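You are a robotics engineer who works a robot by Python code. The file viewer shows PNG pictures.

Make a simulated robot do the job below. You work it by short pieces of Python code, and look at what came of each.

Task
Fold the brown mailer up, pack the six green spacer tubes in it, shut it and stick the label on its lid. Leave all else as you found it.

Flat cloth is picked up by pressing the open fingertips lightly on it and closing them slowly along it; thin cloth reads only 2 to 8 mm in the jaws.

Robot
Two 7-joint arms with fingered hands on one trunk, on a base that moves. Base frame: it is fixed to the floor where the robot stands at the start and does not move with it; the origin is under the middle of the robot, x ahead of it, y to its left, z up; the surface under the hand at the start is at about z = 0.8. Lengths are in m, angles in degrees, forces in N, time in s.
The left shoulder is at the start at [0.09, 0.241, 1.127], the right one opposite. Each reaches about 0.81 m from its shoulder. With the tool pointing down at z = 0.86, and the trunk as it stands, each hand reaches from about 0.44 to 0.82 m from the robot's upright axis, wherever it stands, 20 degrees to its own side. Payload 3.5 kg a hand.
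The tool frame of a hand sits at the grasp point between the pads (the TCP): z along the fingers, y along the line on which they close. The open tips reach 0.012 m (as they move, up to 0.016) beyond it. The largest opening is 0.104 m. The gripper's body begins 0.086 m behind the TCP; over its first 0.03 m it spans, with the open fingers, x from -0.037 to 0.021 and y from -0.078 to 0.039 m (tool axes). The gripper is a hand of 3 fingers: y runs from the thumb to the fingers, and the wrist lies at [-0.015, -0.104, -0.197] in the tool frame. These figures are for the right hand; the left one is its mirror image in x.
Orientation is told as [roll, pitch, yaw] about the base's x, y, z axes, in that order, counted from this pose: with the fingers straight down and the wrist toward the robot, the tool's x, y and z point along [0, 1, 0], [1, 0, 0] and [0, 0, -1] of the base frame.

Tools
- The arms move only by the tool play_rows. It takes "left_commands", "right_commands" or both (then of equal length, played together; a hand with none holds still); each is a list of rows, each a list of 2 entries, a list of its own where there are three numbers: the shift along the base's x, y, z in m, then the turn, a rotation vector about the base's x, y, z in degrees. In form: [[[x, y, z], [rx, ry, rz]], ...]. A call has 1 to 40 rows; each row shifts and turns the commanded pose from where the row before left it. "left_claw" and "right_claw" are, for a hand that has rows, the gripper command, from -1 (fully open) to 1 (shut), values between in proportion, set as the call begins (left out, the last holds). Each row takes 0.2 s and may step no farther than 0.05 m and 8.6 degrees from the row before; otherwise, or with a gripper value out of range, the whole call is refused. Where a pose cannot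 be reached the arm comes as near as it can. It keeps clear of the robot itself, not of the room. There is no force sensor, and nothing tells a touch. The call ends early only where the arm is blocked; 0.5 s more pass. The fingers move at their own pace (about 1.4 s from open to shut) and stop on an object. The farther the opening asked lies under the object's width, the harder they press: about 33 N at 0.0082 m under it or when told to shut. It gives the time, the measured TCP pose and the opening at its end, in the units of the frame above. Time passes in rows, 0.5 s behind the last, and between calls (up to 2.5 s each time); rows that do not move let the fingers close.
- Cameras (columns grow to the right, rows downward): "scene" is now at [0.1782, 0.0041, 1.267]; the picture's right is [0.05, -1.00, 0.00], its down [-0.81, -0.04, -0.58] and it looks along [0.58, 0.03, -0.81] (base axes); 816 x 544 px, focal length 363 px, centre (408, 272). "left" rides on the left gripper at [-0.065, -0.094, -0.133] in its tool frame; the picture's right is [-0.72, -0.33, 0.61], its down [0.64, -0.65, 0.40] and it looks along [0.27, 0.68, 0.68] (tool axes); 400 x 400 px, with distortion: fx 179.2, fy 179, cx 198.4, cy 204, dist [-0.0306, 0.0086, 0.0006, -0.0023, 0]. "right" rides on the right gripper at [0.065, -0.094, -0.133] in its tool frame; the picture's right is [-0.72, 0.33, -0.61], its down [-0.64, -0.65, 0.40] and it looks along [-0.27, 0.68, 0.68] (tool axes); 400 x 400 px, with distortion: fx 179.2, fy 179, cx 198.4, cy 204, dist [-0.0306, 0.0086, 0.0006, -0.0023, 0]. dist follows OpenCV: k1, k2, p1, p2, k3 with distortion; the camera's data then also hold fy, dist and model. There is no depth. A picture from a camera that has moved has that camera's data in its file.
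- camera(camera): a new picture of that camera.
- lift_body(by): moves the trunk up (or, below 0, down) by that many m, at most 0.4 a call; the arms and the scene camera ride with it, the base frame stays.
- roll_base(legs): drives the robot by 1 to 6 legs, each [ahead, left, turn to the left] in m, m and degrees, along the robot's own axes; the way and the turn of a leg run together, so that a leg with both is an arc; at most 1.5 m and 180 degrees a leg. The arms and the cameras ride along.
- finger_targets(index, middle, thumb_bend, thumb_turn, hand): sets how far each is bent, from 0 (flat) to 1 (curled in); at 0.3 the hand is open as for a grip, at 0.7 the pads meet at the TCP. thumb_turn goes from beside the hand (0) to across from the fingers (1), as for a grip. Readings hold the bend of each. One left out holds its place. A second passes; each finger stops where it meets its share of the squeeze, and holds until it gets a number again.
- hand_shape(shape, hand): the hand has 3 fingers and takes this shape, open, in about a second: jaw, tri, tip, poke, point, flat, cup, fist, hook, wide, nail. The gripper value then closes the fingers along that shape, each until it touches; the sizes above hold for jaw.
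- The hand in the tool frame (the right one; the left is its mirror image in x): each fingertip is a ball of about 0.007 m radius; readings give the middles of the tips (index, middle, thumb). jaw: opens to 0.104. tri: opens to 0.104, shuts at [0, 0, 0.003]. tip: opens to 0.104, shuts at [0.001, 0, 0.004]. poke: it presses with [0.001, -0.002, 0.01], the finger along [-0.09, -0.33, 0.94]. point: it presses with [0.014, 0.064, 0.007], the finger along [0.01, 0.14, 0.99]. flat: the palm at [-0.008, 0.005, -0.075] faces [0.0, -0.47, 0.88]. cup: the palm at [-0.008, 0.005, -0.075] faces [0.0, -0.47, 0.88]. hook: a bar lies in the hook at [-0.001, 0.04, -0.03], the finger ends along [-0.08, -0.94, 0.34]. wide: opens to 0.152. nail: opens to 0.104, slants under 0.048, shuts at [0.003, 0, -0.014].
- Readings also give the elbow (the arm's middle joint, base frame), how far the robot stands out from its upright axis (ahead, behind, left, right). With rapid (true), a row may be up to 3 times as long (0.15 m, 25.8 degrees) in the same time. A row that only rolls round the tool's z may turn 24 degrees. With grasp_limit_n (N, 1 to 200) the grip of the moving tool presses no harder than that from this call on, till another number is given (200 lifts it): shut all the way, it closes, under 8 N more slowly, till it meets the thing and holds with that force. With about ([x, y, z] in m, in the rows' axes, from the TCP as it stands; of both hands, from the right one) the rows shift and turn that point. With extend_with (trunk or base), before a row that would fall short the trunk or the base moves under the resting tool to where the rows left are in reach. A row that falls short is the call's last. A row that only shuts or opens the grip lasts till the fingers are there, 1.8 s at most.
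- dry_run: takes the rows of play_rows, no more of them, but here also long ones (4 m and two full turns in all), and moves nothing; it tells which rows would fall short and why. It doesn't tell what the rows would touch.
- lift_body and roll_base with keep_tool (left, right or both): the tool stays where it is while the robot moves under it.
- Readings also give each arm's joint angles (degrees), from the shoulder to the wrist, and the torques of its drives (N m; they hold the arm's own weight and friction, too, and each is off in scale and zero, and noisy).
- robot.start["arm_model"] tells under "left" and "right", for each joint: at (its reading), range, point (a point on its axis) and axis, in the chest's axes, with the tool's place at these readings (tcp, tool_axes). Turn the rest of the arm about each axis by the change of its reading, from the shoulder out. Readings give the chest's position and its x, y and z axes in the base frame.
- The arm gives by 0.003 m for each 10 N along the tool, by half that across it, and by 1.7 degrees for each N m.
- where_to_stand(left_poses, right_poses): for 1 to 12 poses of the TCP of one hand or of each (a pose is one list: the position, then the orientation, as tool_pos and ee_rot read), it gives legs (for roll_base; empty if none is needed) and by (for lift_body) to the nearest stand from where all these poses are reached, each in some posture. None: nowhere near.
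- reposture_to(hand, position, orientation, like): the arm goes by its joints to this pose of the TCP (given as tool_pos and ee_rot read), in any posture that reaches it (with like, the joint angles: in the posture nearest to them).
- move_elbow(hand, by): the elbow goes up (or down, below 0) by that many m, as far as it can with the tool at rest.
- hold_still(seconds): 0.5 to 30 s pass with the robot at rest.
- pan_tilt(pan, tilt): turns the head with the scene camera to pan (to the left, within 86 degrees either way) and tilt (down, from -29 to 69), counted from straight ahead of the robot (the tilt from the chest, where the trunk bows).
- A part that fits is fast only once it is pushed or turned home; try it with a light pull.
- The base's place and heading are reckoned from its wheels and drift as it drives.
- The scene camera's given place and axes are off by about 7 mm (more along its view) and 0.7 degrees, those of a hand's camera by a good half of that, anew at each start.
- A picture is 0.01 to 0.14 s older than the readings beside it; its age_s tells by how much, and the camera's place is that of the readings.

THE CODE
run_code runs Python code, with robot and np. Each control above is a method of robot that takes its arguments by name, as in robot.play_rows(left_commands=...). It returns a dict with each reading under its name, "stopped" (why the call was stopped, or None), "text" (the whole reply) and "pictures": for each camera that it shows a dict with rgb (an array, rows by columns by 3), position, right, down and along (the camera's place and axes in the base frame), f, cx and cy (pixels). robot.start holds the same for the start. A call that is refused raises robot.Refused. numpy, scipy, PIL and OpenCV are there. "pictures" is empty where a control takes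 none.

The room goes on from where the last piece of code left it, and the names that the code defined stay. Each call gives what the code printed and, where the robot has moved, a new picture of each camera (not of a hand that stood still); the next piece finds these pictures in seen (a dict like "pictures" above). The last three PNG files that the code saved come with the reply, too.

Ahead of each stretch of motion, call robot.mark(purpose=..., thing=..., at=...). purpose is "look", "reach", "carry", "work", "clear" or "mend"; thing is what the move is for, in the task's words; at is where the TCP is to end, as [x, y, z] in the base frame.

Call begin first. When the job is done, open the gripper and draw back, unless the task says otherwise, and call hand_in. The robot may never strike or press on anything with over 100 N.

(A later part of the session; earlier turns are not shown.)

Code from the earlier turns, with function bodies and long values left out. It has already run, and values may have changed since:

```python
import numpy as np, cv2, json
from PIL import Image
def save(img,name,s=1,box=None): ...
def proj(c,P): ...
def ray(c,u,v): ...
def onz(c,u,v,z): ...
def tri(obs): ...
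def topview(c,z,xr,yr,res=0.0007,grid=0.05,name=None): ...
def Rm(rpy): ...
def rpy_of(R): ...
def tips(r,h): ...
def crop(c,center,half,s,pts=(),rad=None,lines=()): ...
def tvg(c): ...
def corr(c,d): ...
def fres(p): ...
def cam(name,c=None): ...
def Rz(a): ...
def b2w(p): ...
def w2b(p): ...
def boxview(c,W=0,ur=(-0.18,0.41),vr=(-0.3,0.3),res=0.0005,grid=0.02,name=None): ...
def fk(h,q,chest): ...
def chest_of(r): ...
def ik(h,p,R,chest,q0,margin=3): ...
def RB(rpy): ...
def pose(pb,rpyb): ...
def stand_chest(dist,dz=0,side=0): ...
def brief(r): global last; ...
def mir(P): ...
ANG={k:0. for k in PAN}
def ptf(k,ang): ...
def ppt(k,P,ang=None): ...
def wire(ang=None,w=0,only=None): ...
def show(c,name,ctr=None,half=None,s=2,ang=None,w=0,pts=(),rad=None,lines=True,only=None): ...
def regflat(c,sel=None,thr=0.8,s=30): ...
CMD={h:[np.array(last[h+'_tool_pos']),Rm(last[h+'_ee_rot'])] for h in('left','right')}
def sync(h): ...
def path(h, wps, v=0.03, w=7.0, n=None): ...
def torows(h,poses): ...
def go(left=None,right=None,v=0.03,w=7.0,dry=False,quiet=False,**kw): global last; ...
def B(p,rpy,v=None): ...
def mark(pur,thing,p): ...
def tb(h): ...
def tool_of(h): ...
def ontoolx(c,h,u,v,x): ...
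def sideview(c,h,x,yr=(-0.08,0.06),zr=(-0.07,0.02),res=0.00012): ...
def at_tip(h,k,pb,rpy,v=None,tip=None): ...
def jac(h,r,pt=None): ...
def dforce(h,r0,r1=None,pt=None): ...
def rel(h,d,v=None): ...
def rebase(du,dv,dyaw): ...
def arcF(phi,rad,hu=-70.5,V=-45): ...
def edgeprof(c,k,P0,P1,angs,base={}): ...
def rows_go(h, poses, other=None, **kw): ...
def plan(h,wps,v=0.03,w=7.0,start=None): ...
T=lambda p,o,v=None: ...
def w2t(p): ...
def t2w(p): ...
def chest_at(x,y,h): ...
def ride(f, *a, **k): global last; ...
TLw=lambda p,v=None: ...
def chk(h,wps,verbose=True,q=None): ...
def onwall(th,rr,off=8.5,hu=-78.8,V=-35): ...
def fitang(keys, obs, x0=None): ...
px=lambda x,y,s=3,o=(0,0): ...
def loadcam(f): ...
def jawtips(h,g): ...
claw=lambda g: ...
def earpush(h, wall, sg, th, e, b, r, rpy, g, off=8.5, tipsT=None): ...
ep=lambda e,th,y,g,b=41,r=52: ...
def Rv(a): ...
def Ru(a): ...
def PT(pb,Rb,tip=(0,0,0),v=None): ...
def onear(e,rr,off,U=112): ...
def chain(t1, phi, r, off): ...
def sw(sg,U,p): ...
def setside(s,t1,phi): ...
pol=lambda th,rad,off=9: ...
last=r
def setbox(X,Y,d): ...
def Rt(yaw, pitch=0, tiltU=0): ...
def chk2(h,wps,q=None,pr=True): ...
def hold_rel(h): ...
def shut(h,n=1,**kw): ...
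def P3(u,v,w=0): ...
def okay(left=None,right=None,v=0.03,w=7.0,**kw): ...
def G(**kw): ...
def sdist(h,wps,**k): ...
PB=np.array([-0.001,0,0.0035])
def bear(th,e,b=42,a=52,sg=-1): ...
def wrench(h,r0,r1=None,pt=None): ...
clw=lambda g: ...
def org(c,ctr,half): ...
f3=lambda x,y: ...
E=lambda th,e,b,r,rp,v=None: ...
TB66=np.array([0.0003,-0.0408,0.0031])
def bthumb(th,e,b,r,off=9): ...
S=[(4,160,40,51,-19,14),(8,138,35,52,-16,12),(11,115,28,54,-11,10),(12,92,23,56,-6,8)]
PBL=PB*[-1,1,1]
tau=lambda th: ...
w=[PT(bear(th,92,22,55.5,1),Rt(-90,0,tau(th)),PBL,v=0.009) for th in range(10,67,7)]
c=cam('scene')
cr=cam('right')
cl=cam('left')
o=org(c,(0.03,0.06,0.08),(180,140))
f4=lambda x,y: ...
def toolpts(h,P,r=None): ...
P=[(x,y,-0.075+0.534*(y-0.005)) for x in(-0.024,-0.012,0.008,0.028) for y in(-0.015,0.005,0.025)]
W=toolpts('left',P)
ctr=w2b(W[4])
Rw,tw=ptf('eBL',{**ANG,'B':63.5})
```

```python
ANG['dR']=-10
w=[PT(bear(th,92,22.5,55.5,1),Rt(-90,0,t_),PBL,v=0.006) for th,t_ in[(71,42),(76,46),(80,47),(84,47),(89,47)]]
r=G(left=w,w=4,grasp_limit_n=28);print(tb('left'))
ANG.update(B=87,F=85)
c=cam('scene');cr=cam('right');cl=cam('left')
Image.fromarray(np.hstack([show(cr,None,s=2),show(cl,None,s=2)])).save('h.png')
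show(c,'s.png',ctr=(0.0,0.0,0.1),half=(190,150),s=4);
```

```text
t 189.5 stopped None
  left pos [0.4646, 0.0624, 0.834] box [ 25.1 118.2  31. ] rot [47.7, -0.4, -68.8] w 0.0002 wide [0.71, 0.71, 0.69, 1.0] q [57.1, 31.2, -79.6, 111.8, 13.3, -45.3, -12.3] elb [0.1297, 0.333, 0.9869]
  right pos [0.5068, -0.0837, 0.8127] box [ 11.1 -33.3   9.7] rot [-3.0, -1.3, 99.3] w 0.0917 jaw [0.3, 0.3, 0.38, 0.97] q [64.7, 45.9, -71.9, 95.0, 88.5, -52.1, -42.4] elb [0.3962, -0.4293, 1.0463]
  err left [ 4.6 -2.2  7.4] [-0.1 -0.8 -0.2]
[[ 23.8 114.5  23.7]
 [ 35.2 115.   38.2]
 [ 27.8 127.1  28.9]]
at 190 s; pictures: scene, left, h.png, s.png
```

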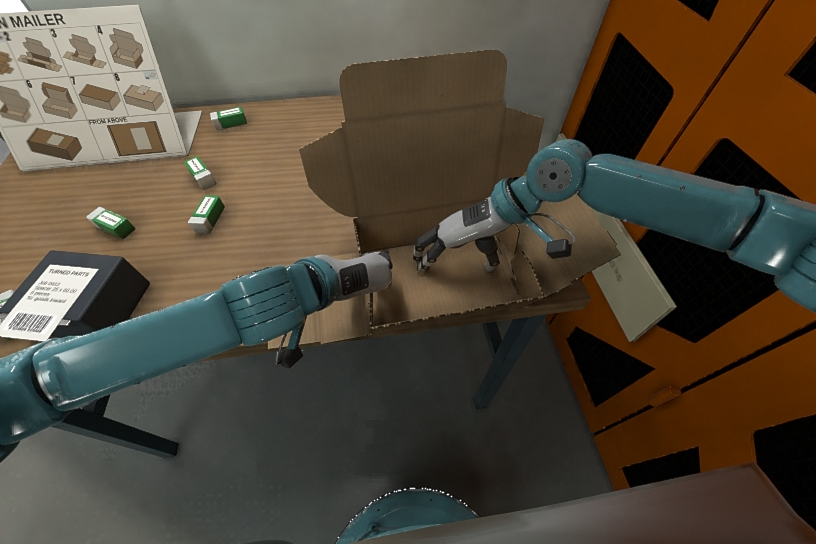

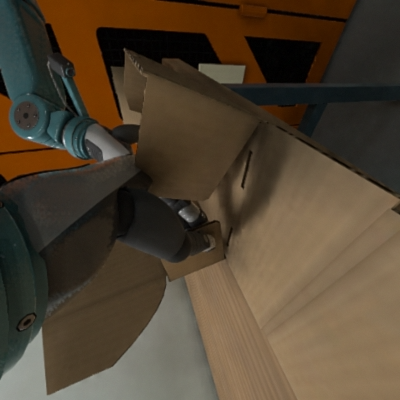

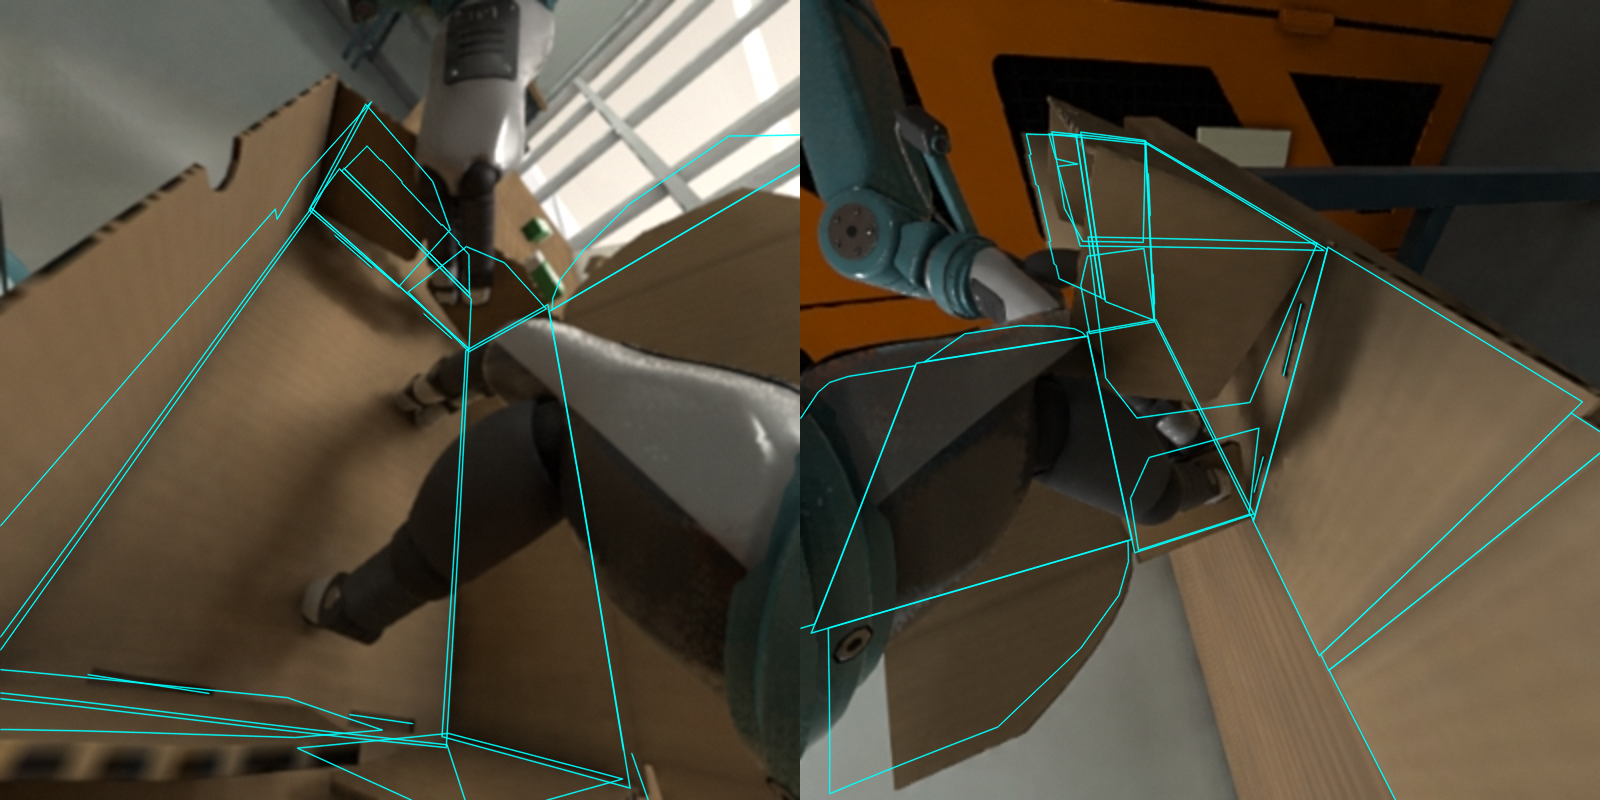

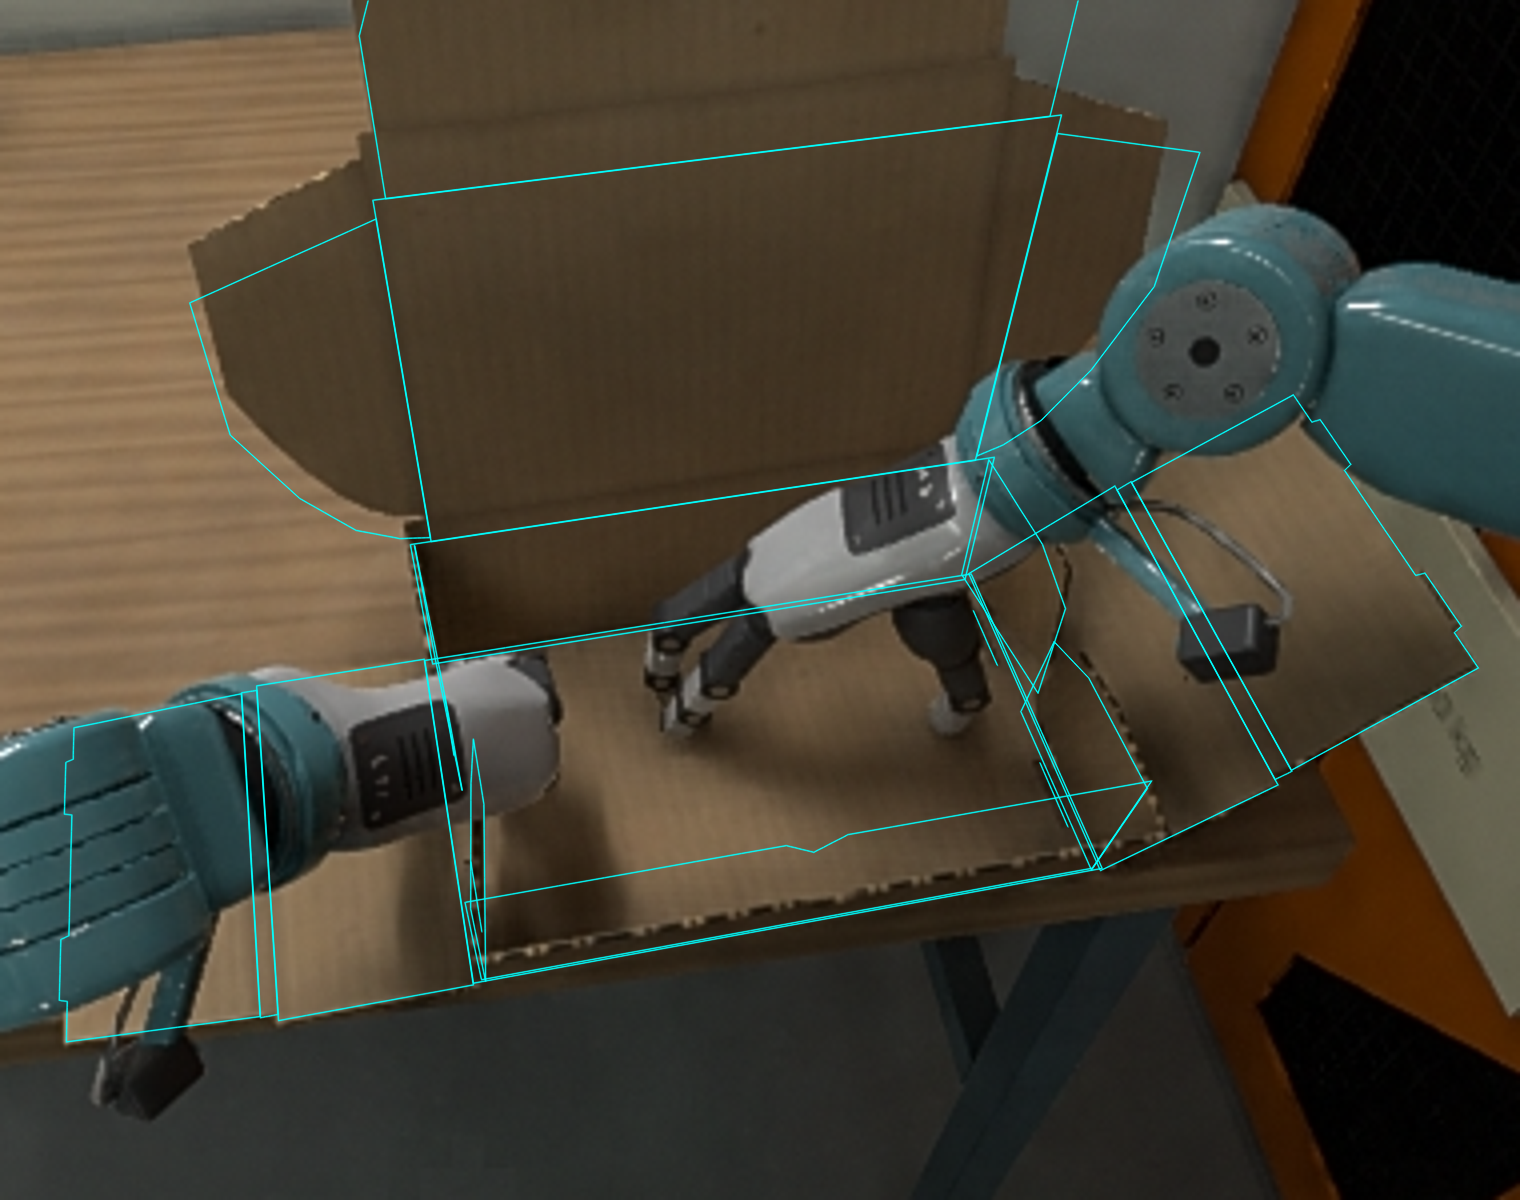

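```python
def fear(th,e,b,a,sg=-1):
    p=bear(th,e,b,a,sg);p[0]*=-1;return p
ANG.update(F=70,B=78.5,eFR=94)
pf=fear(70,94,40,56);print(pf)
w=[PT((8,-42,40),Rt(80,1,4),v=0.02),PT((-15,-75,98),Rt(85,0,10),v=0.035),PT(pf+[-10,0,42],Rt(88,0,14),PB,v=0.03),PT(pf,Rt(88,0,14),PB,v=0.018)]
mark('reach','brown mailer',w[-1][0])
r=G(right=w,right_claw=claw(40));print(tb('right'))
c=cam('scene');cr=cam('right');cl=cam('left')
Image.fromarray(np.hstack([show(cr,None,s=2),show(cl,None,s=2)])).save('h.png')
show(c,'s.png',ctr=(0.0,0.0,0.1),half=(190,150),s=4);
```

```text
[ -39.98620543 -118.39363747   55.1941768 ]
t 192.3 stopped None
  left pos [0.4646, 0.062, 0.8335] box [ 24.9 117.8  30.5] rot [47.4, -0.3, -68.9] w 0.0002 wide [0.71, 0.71, 0.69, 1.0] q [58.7, 31.5, -81.1, 112.4, 13.2, -45.5, -10.5] elb [0.1337, 0.3352, 0.9926]
  right pos [0.4868, -0.1821, 0.8595] box [ -43.4 -117.6   56.5] rot [-13.9, -0.5, 109.1] w 0.0411 jaw [0.55, 0.55, 0.53, 1.0] q [61.8, 68.7, -67.8, 114.6, 95.5, -49.5, -58.9] elb [0.3501, -0.5275, 1.0951]
  err right [-1.6  0.7 -1.8] [-0.   0.1 -0.3]
[[ -47.3  -90.7   51.7]
 [ -30.8  -91.3   55.1]
 [ -43.3 -145.4   54.4]]
at 192 s; pictures: scene, right, h.png, s.png
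```

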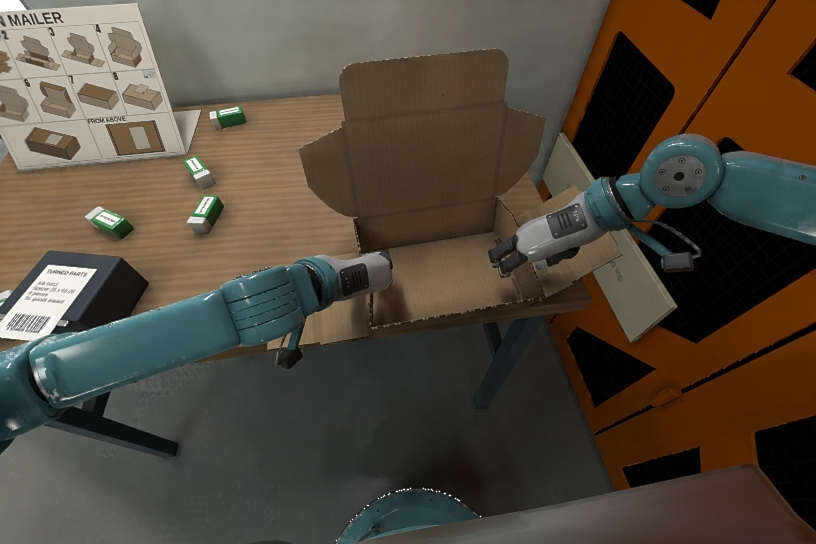

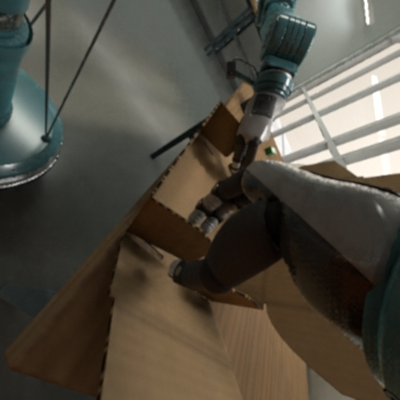

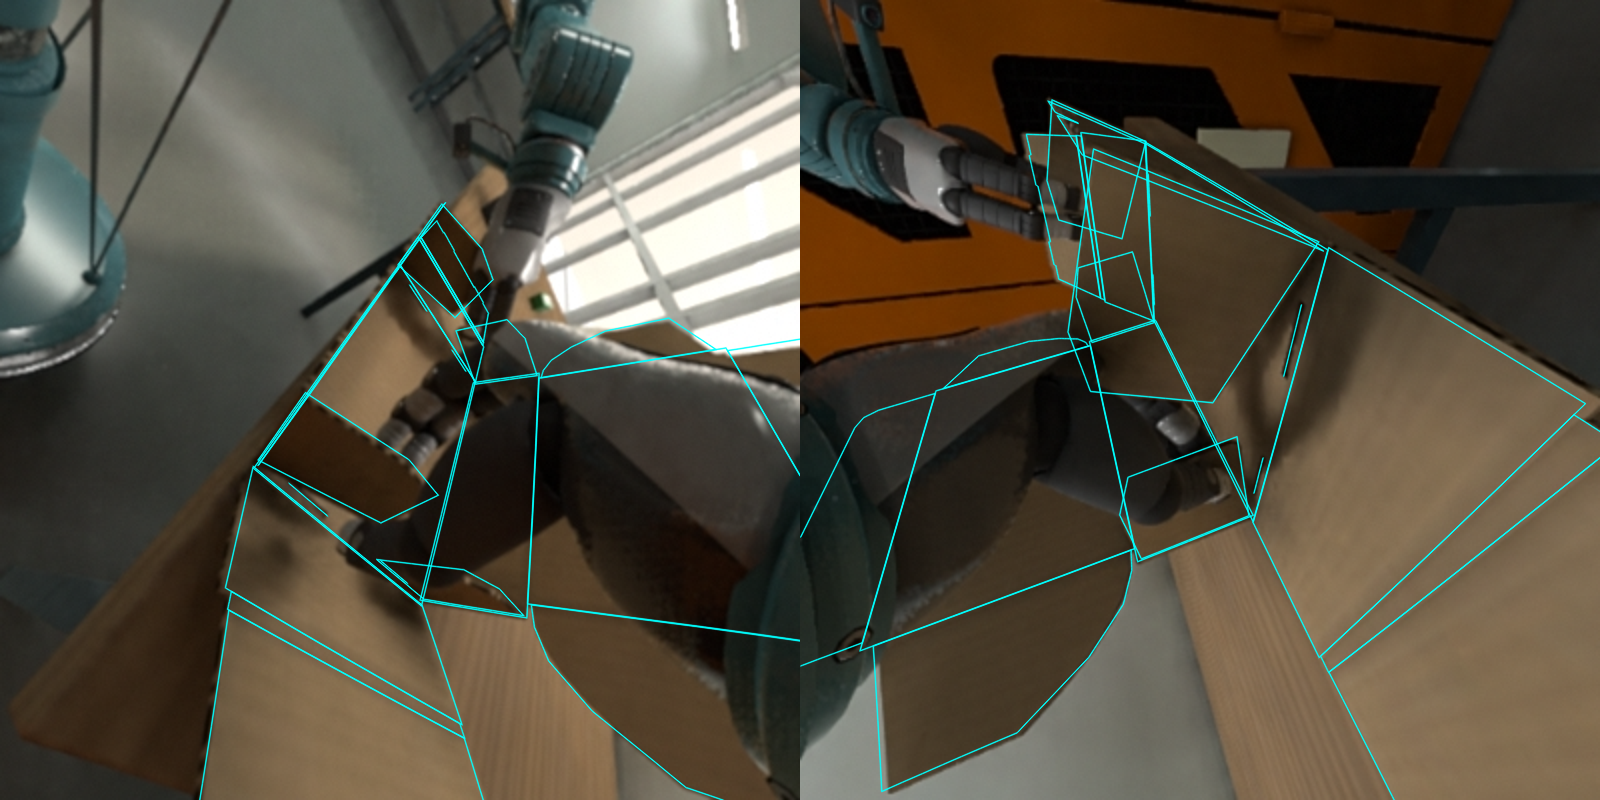

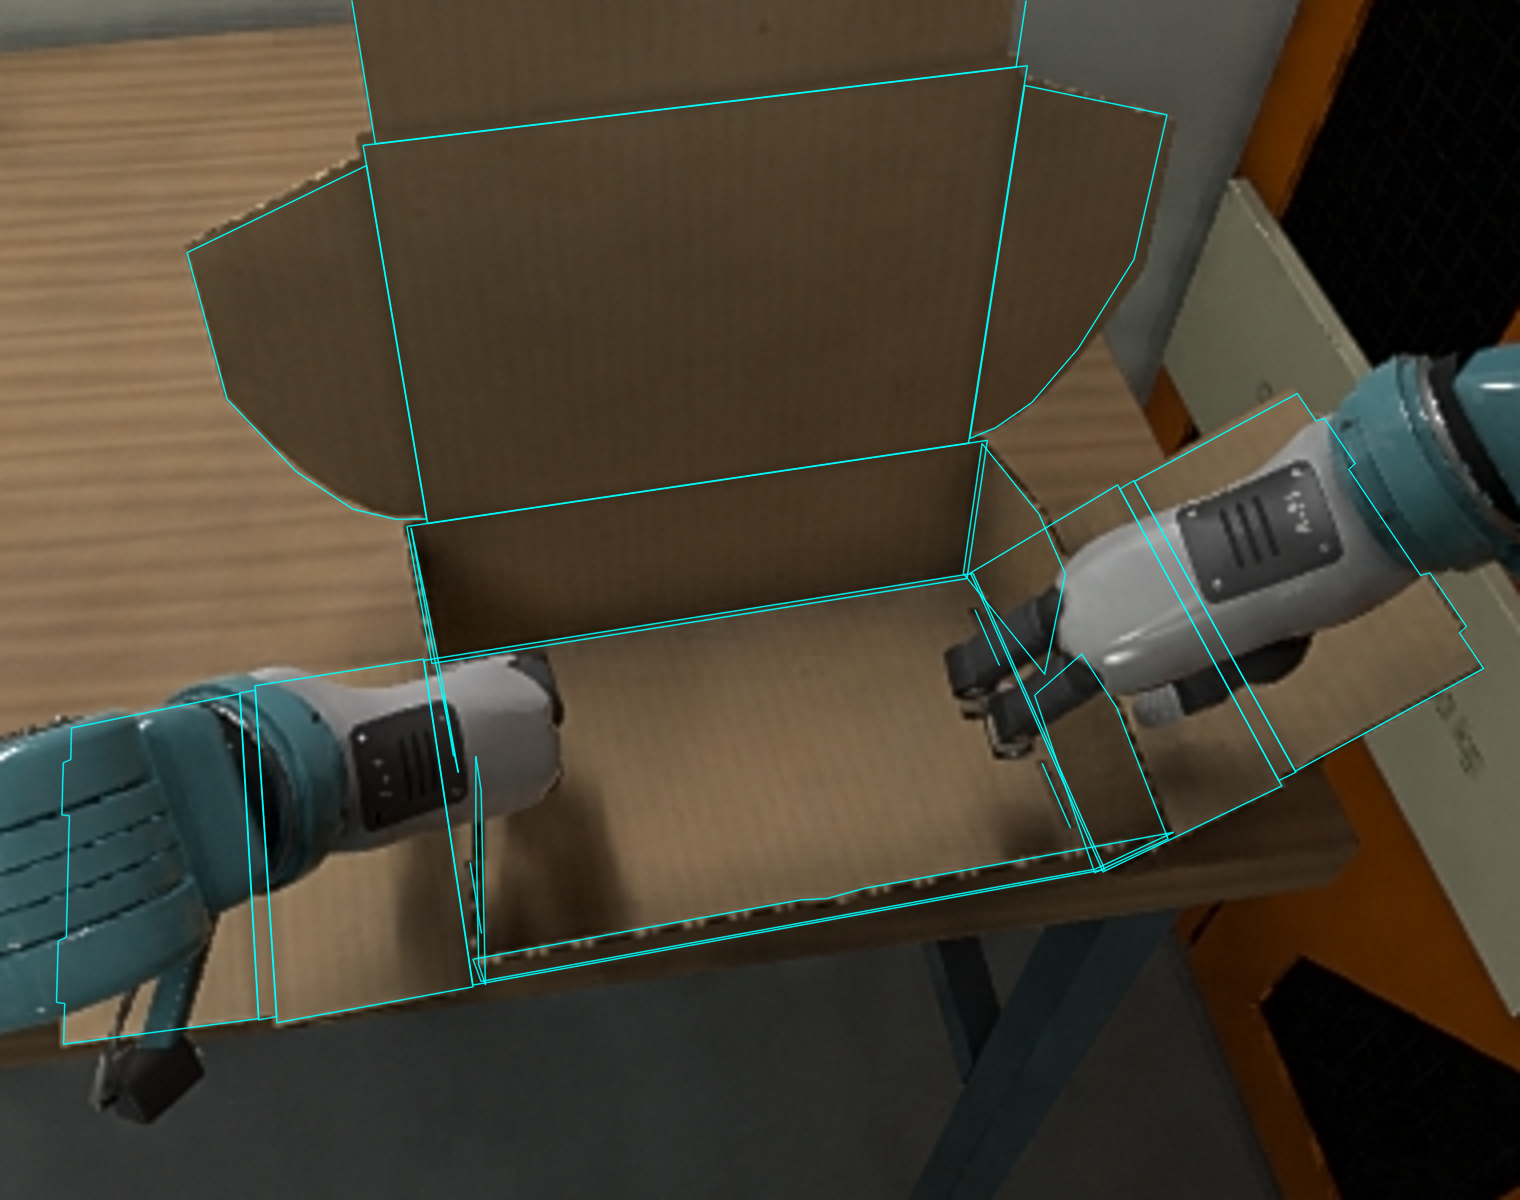

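```python
r=shut('right',grasp_limit_n=24)
mark('work','brown mailer',b2w(fear(90,92,40,56)/1000))
w=[PT(fear(th,93,40,56),Rt(88,0,14-(th-70)*0.8),PB,v=0.005) for th in (75,80,85,90,93)]
r=G(right=w);print(tb('right'),tb('left'))
ANG.update(F=89,B=86)
c=cam('scene');cr=cam('right');cl=cam('left')
Image.fromarray(np.hstack([show(cr,None,s=2),show(cl,None,s=2)])).save('h.png')
show(c,'s.png',ctr=(0.0,0.0,0.1),half=(190,150),s=4);print(w2b(CMD['left'][0])*1000)
```

```text
t 195.0 stopped None
  left pos [0.4651, 0.0614, 0.8337] box [ 25.2 117.   30.7] rot [47.2, -0.4, -68.8] w 0.0002 wide [0.71, 0.71, 0.69, 1.0] q [58.7, 31.5, -81.1, 112.4, 13.3, -45.5, -10.5] elb [0.1337, 0.3352, 0.9926]
  right pos [0.4868, -0.1824, 0.8592] box [ -43.5 -117.9   56.2] rot [-13.8, -0.6, 109.2] w 0.0002 jaw [0.72, 0.71, 0.67, 1.0] q [61.8, 68.7, -67.8, 114.6, 95.5, -49.6, -59.0] elb [0.3501, -0.5275, 1.0951]
t 196.7 stopped None
  left pos [0.4634, 0.0618, 0.8322] box [ 23.7 118.   29.2] rot [47.9, -0.1, -68.9] w 0.0002 wide [0.7, 0.71, 0.69, 1.0] q [58.0, 31.5, -81.2, 112.4, 11.8, -45.3, -10.5] elb [0.1297, 0.3371, 0.9881]
  right pos [0.5053, -0.1752, 0.8418] box [ -23.7 -117.9   38.8] rot [4.4, 0.0, 109.6] w 0.0002 jaw [0.72, 0.71, 0.67, 1.0] q [68.0, 55.3, -70.3, 92.0, 107.2, -68.0, -62.1] elb [0.3856, -0.4729, 1.0754]
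  err right [-2.1  1.4 -0.3] [0.1 0.1 0.2]
[[ -28.1 -115.6   37.6]
 [ -11.8 -114.1   34.3]
 [ -23.  -126.9   37.3]] [[ 22.5 114.4  21.9]
 [ 33.8 114.8  36.4]
 [ 26.5 127.   27.1]]
[ 20.4931997  120.36307793  23.62023221]
at 197 s; pictures: scene, right, h.png, s.png
```

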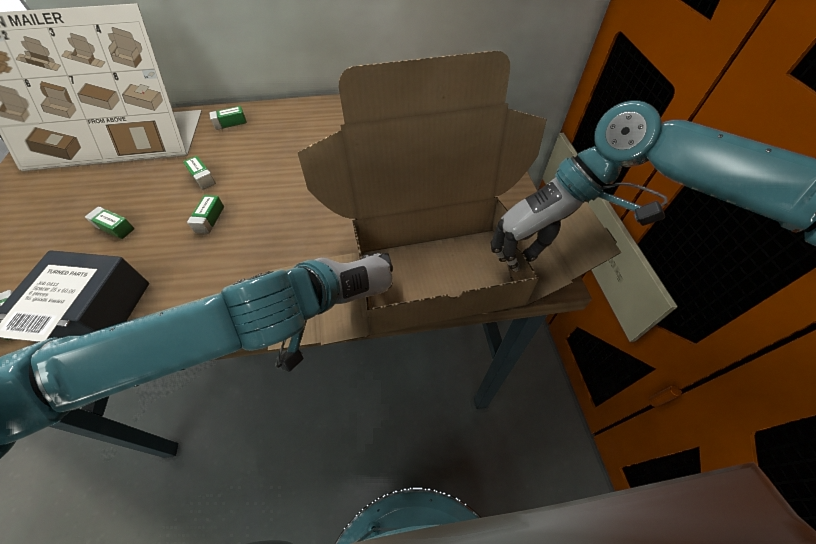

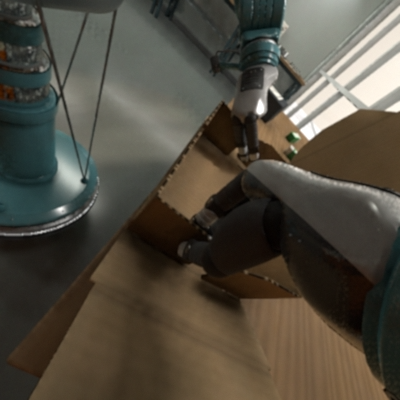

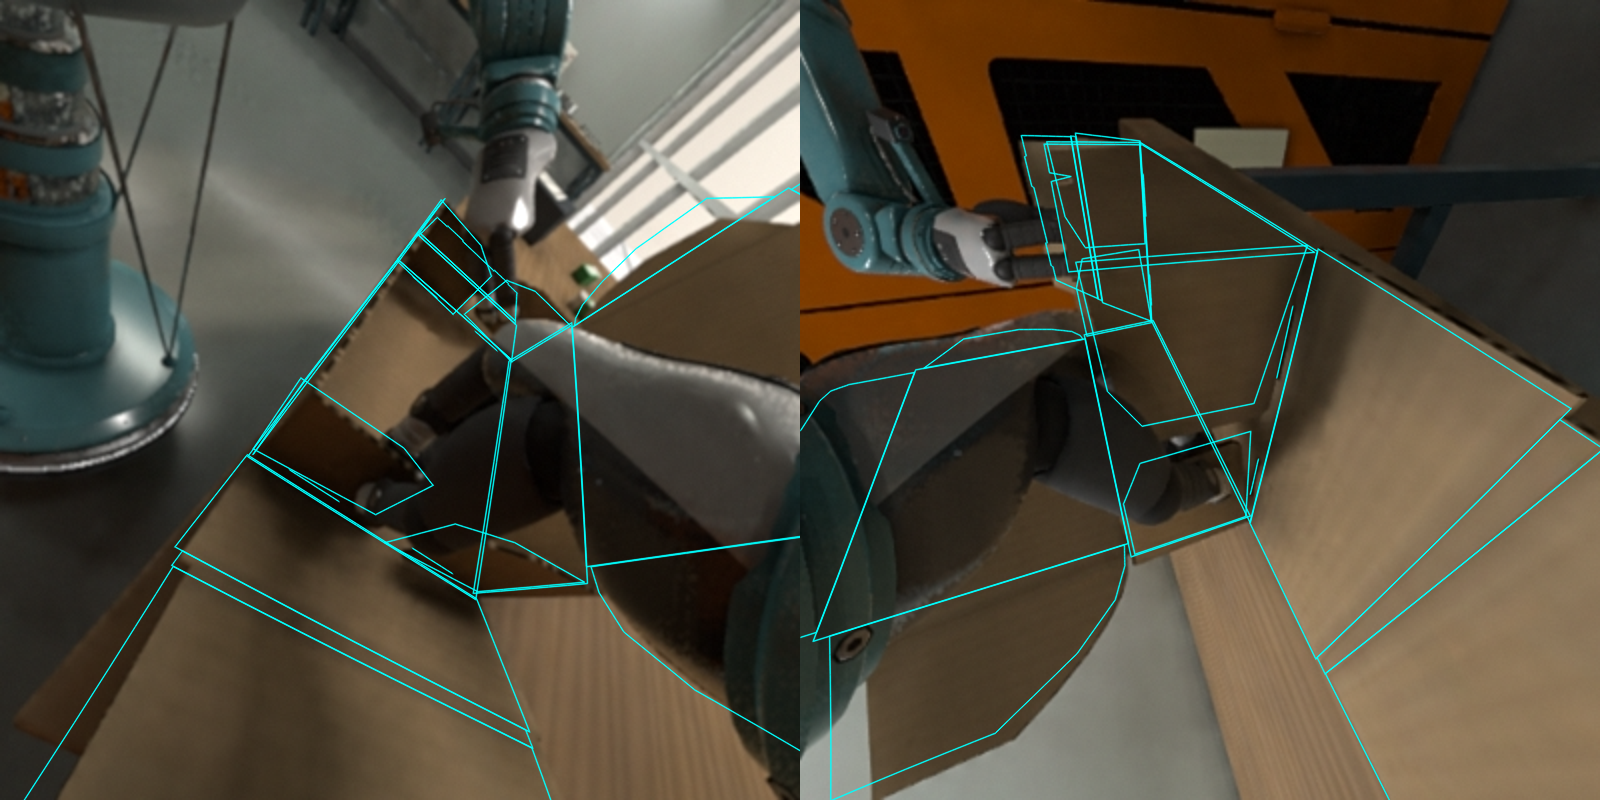

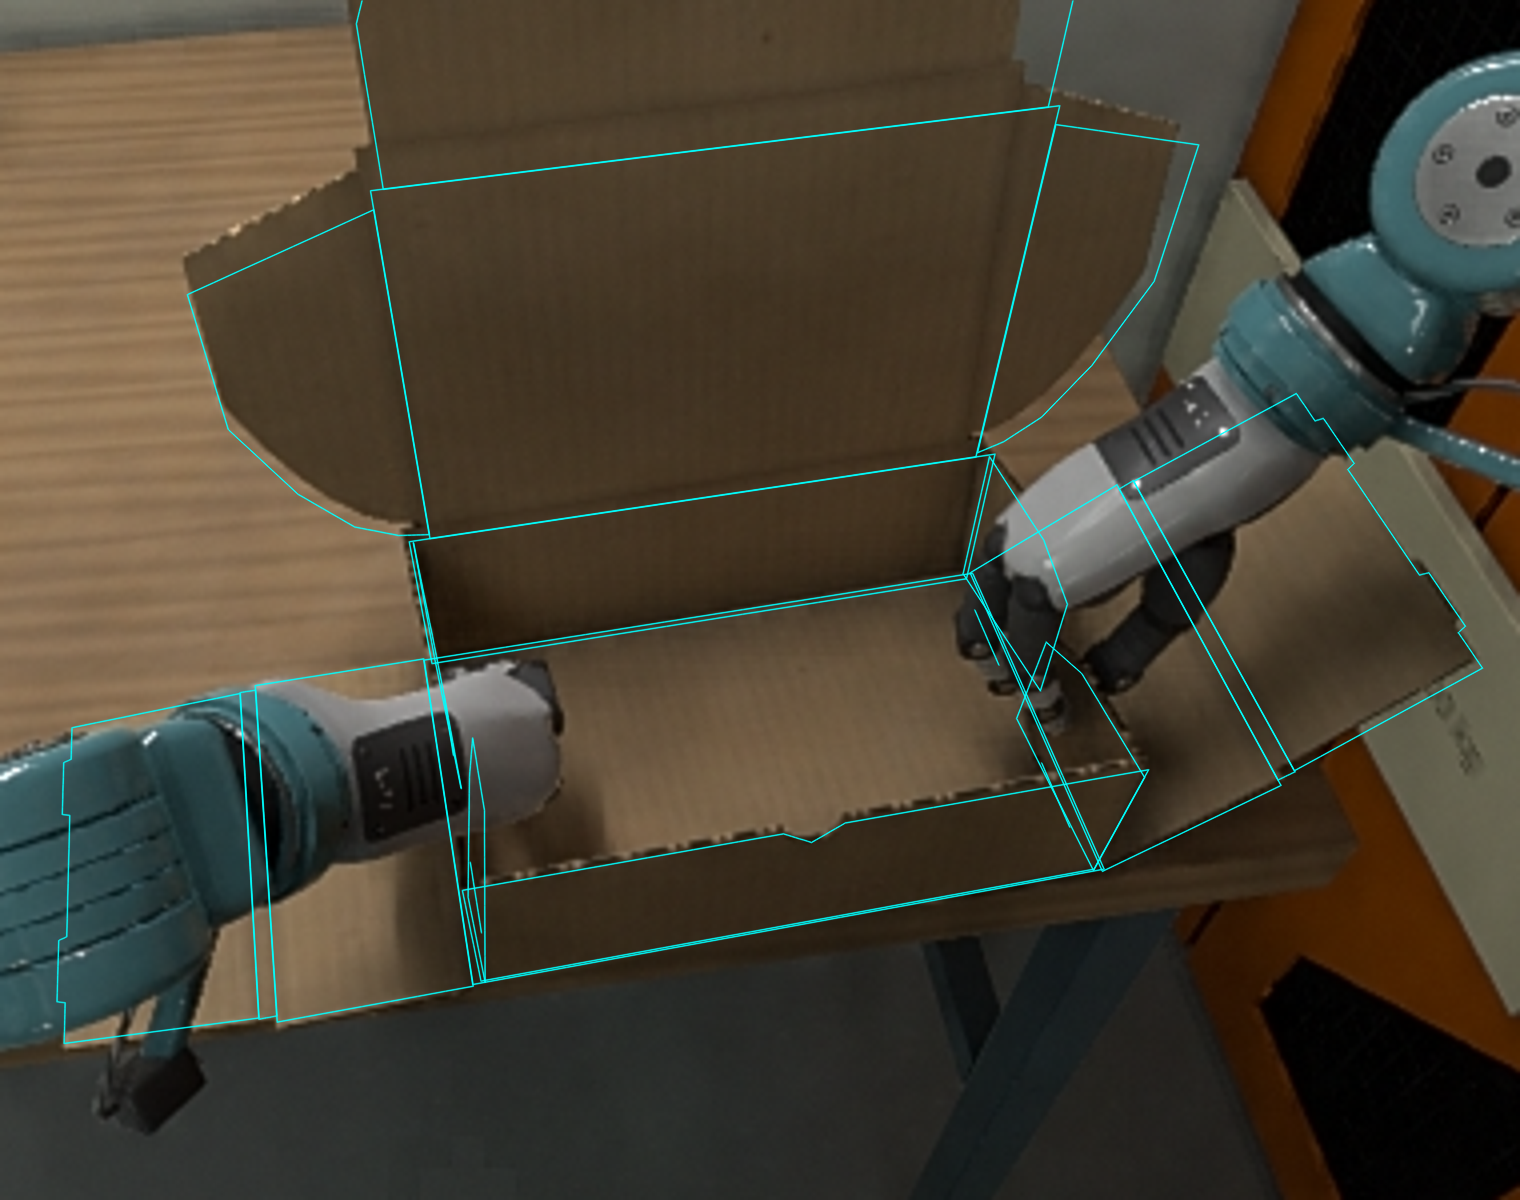

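```python
r=G(left=[rel('left',(-2,0,-10),0.003)],grasp_limit_n=33);print(tb('left'))
ANG.update(F=90,B=88,eBR=80)
c=cam('scene');cr=cam('right');cl=cam('left')
Image.fromarray(np.hstack([show(cr,None,s=2),show(cl,None,s=2)])).save('h.png')
show(c,'s.png',ctr=(0.0,0.0,0.1),half=(190,150),s=4);
```

```text
t 197.9 stopped None
  left pos [0.4608, 0.0608, 0.8238] box [ 20.9 118.1  20.8] rot [48.1, -0.3, -68.9] w 0.0002 wide [0.71, 0.71, 0.69, 1.0] q [56.5, 31.3, -81.2, 111.7, 9.9, -44.5, -10.2] elb [0.1271, 0.3325, 0.9823]
  right pos [0.5053, -0.1753, 0.8418] box [ -23.7 -118.    38.8] rot [4.4, 0.0, 109.6] w 0.0002 jaw [0.72, 0.71, 0.67, 1.0] q [68.0, 55.3, -70.3, 92.0, 107.2, -67.9, -62.1] elb [0.3856, -0.4729, 1.0754]
  err left [ 2.4 -2.3  7.2] [ 0.1 -1.1 -0.3]
[[ 19.8 114.4  13.5]
 [ 29.4 114.7  26.5]
 [ 21.9 125.8  18.8]]
at 198 s; pictures: scene, left, h.png, s.png
```

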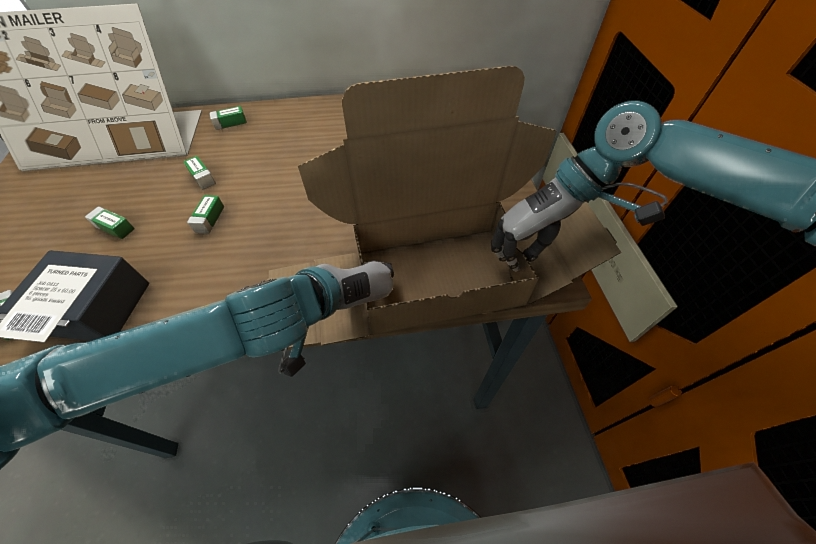

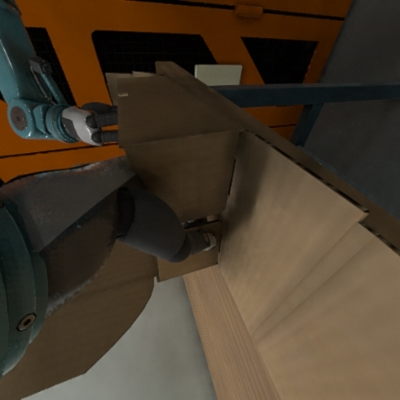

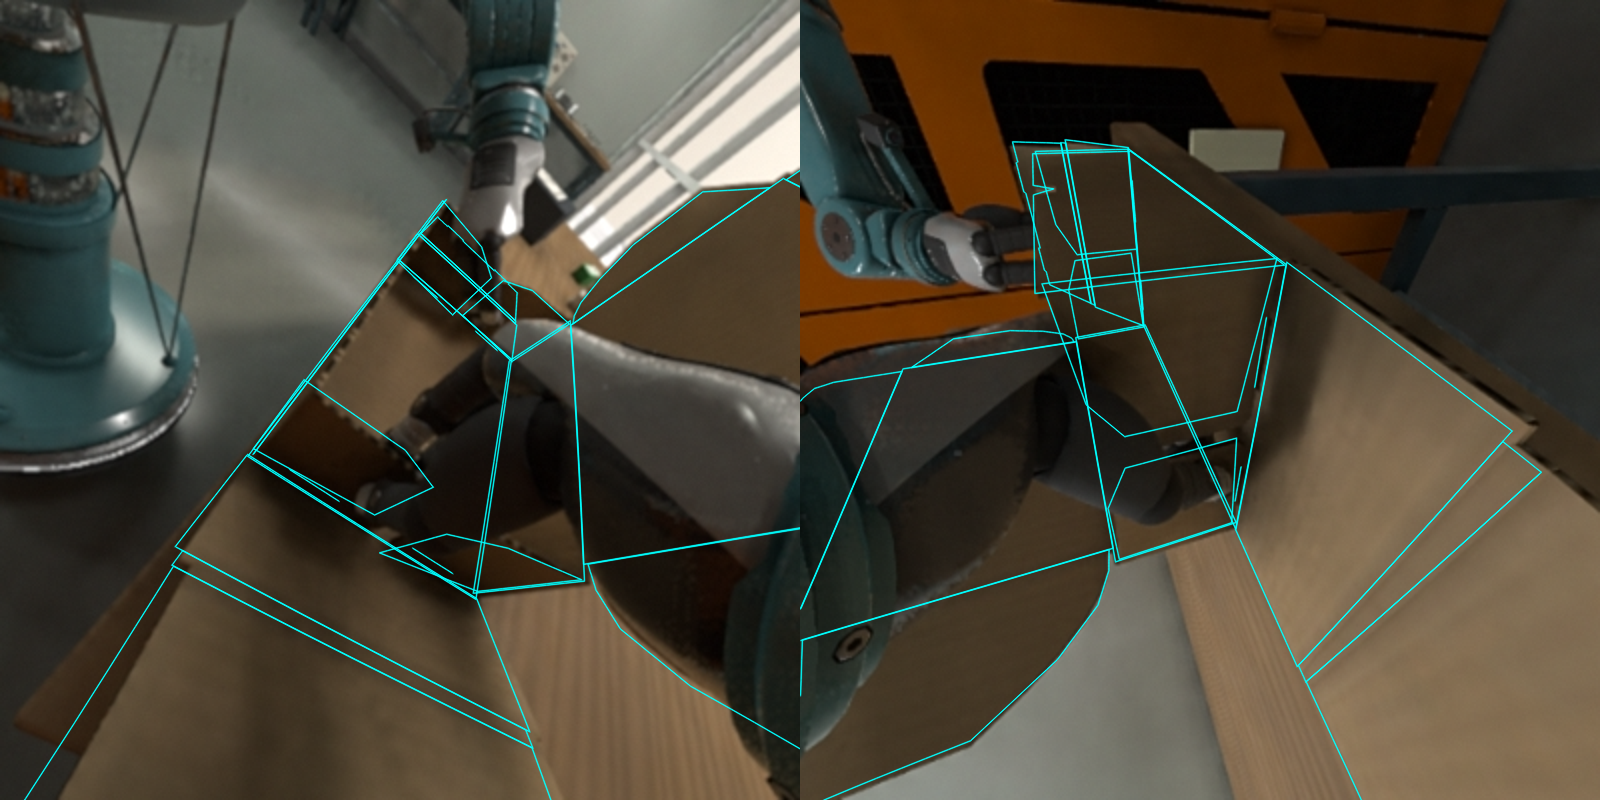

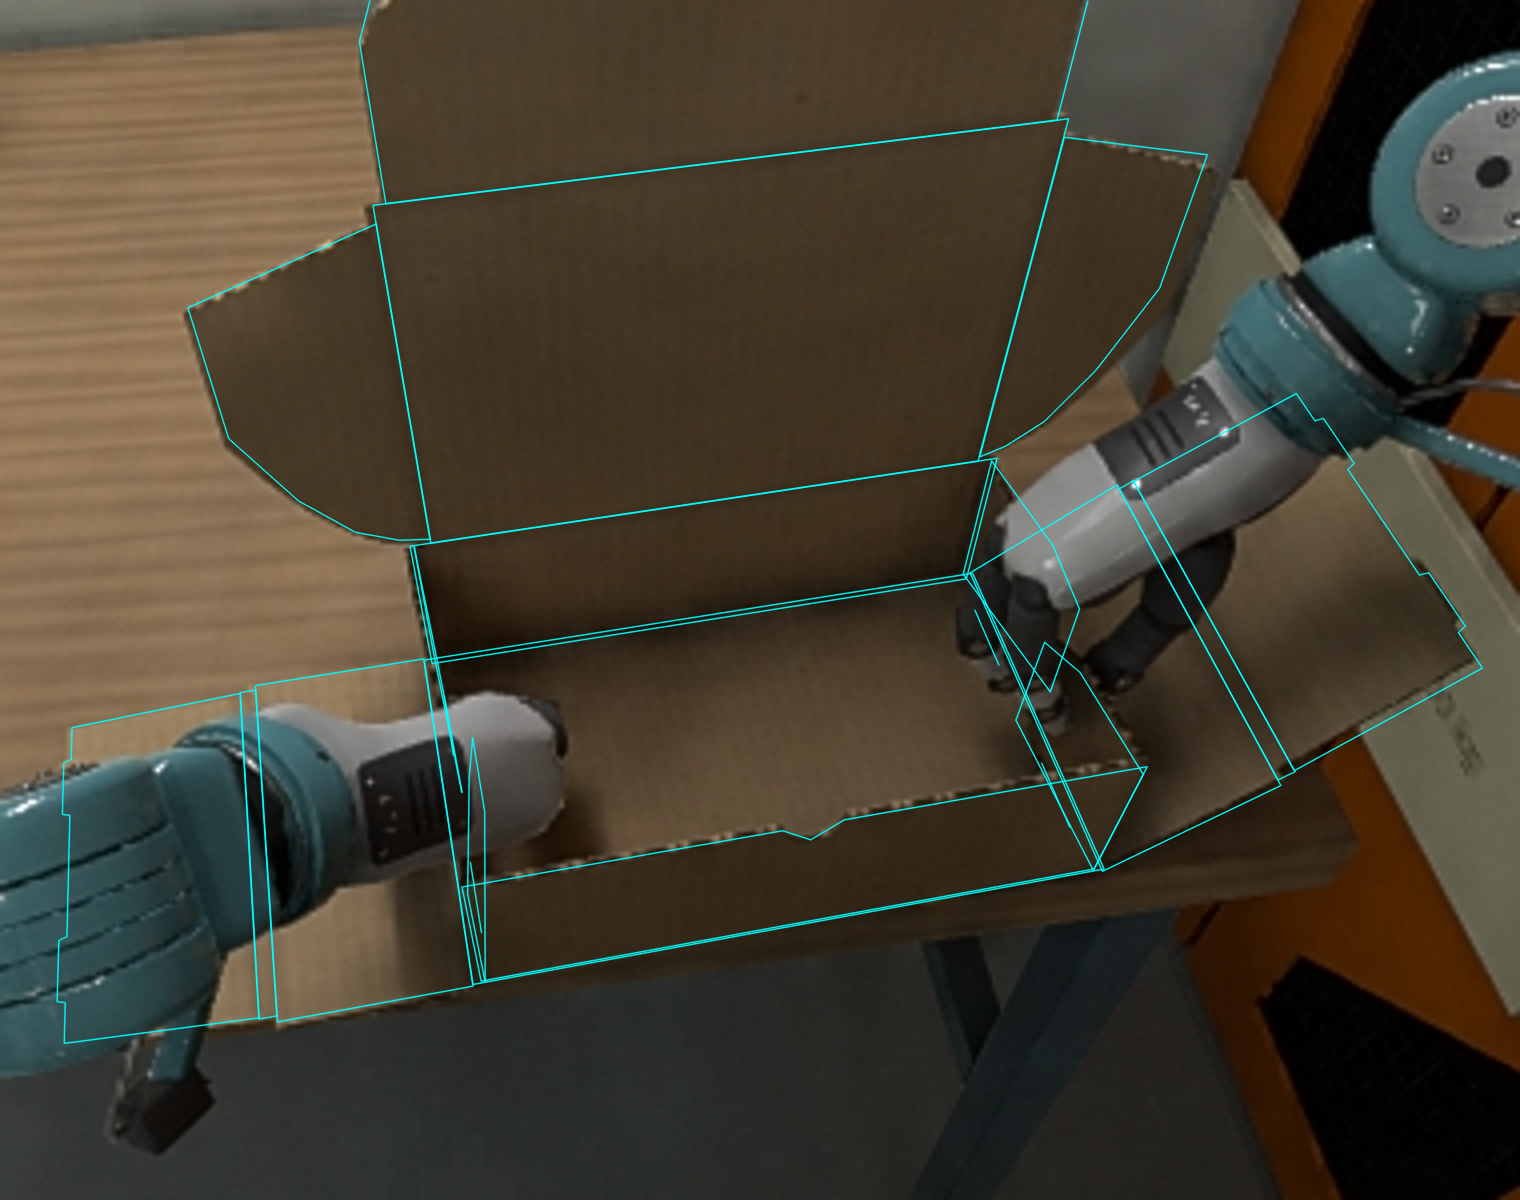

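```python
def FT(h,g): return jawtips(h,g)[:2].mean(0)
ANG.update(oR=39)
f60=FT('right',60)
w=[rel('right',(0,0,4),0.002),PT((-15,-100,105),Rt(85,0,2),f60,v=0.03),PT((5,-190,136),Rt(68,-8,4),f60,v=0.04),PT((15,-264,122),Rt(52,-20,5),f60,v=0.04),PT((15,-264,84),Rt(52,-24,5),f60,v=0.025)]
chk2('right',w)
for x in w: print(w2t(x[0]+x[1]@[-0.015,-0.104,-0.197]).round(3))
mark('reach','brown mailer',w[-1][0])
r=G(right=w,right_claw=claw(60));print(tb('right'),tb('left'))
c=cam('scene');cr=cam('right');cl=cam('left')
Image.fromarray(np.hstack([show(cr,None,s=2),show(cl,None,s=2)])).save('h.png')
show(c,'s.png',ctr=(0.0,-0.05,0.1),half=(210,150),s=4);
```

```text
r [ -22. -119.   43.] [ 69.  55. -70.  92. 107. -68. -62.] 0.0 elb [-0.15 -0.13  0.28]
    r [ -21. -137.  109.] [ 73.  63. -66. 102. 108. -68. -56.] 0.0 elb [-0.17 -0.16  0.31]
    r [ -11. -224.  134.] [ 68.  78. -63.  98. 122. -58. -64.] 0.0 elb [-0.24 -0.19  0.33]
    r [  -8. -291.  111.] [ 57.  87. -67.  91. 153. -44. -91.] 0.0 elb [-0.28 -0.2   0.35]
    r [  -8. -290.   71.] [  42.   83.  -58.   86.  163.  -44. -104.] 0.0 elb [-0.27 -0.2   0.32]
[0.092 0.011 0.242]
[ 0.067 -0.008  0.309]
[ 0.035 -0.118  0.314]
[-0.013 -0.201  0.255]
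[-0.017 -0.209  0.202]
t 200.7 stopped None
  left pos [0.4616, 0.0604, 0.822] box [ 21.5 117.4  19. ] rot [47.8, 0.0, -69.1] w 0.0002 wide [0.71, 0.71, 0.69, 1.0] q [56.9, 31.3, -81.5, 111.6, 10.7, -44.6, -10.5] elb [0.1276, 0.3351, 0.9879]
  right pos [0.5802, -0.3298, 0.871] box [ -10.3 -289.2   68. ] rot [-4.2, -27.0, 75.2] w 0.059 jaw [0.47, 0.47, 0.48, 1.0] q [42.5, 82.6, -58.8, 85.8, 163.4, -44.0, -104.8] elb [0.2923, -0.577, 1.1204]
  err right [-2.6  1.2 -2.6] [0.  0.2 0. ]
[[   5.6 -257.6   81.1]
 [  19.  -267.8   81.4]
 [ -29.2 -315.7   48.7]] [[ 20.3 113.8  11.7]
 [ 30.  114.   24.7]
 [ 23.2 125.5  15.8]]
at 201 s; pictures: scene, right, h.png, s.png
```

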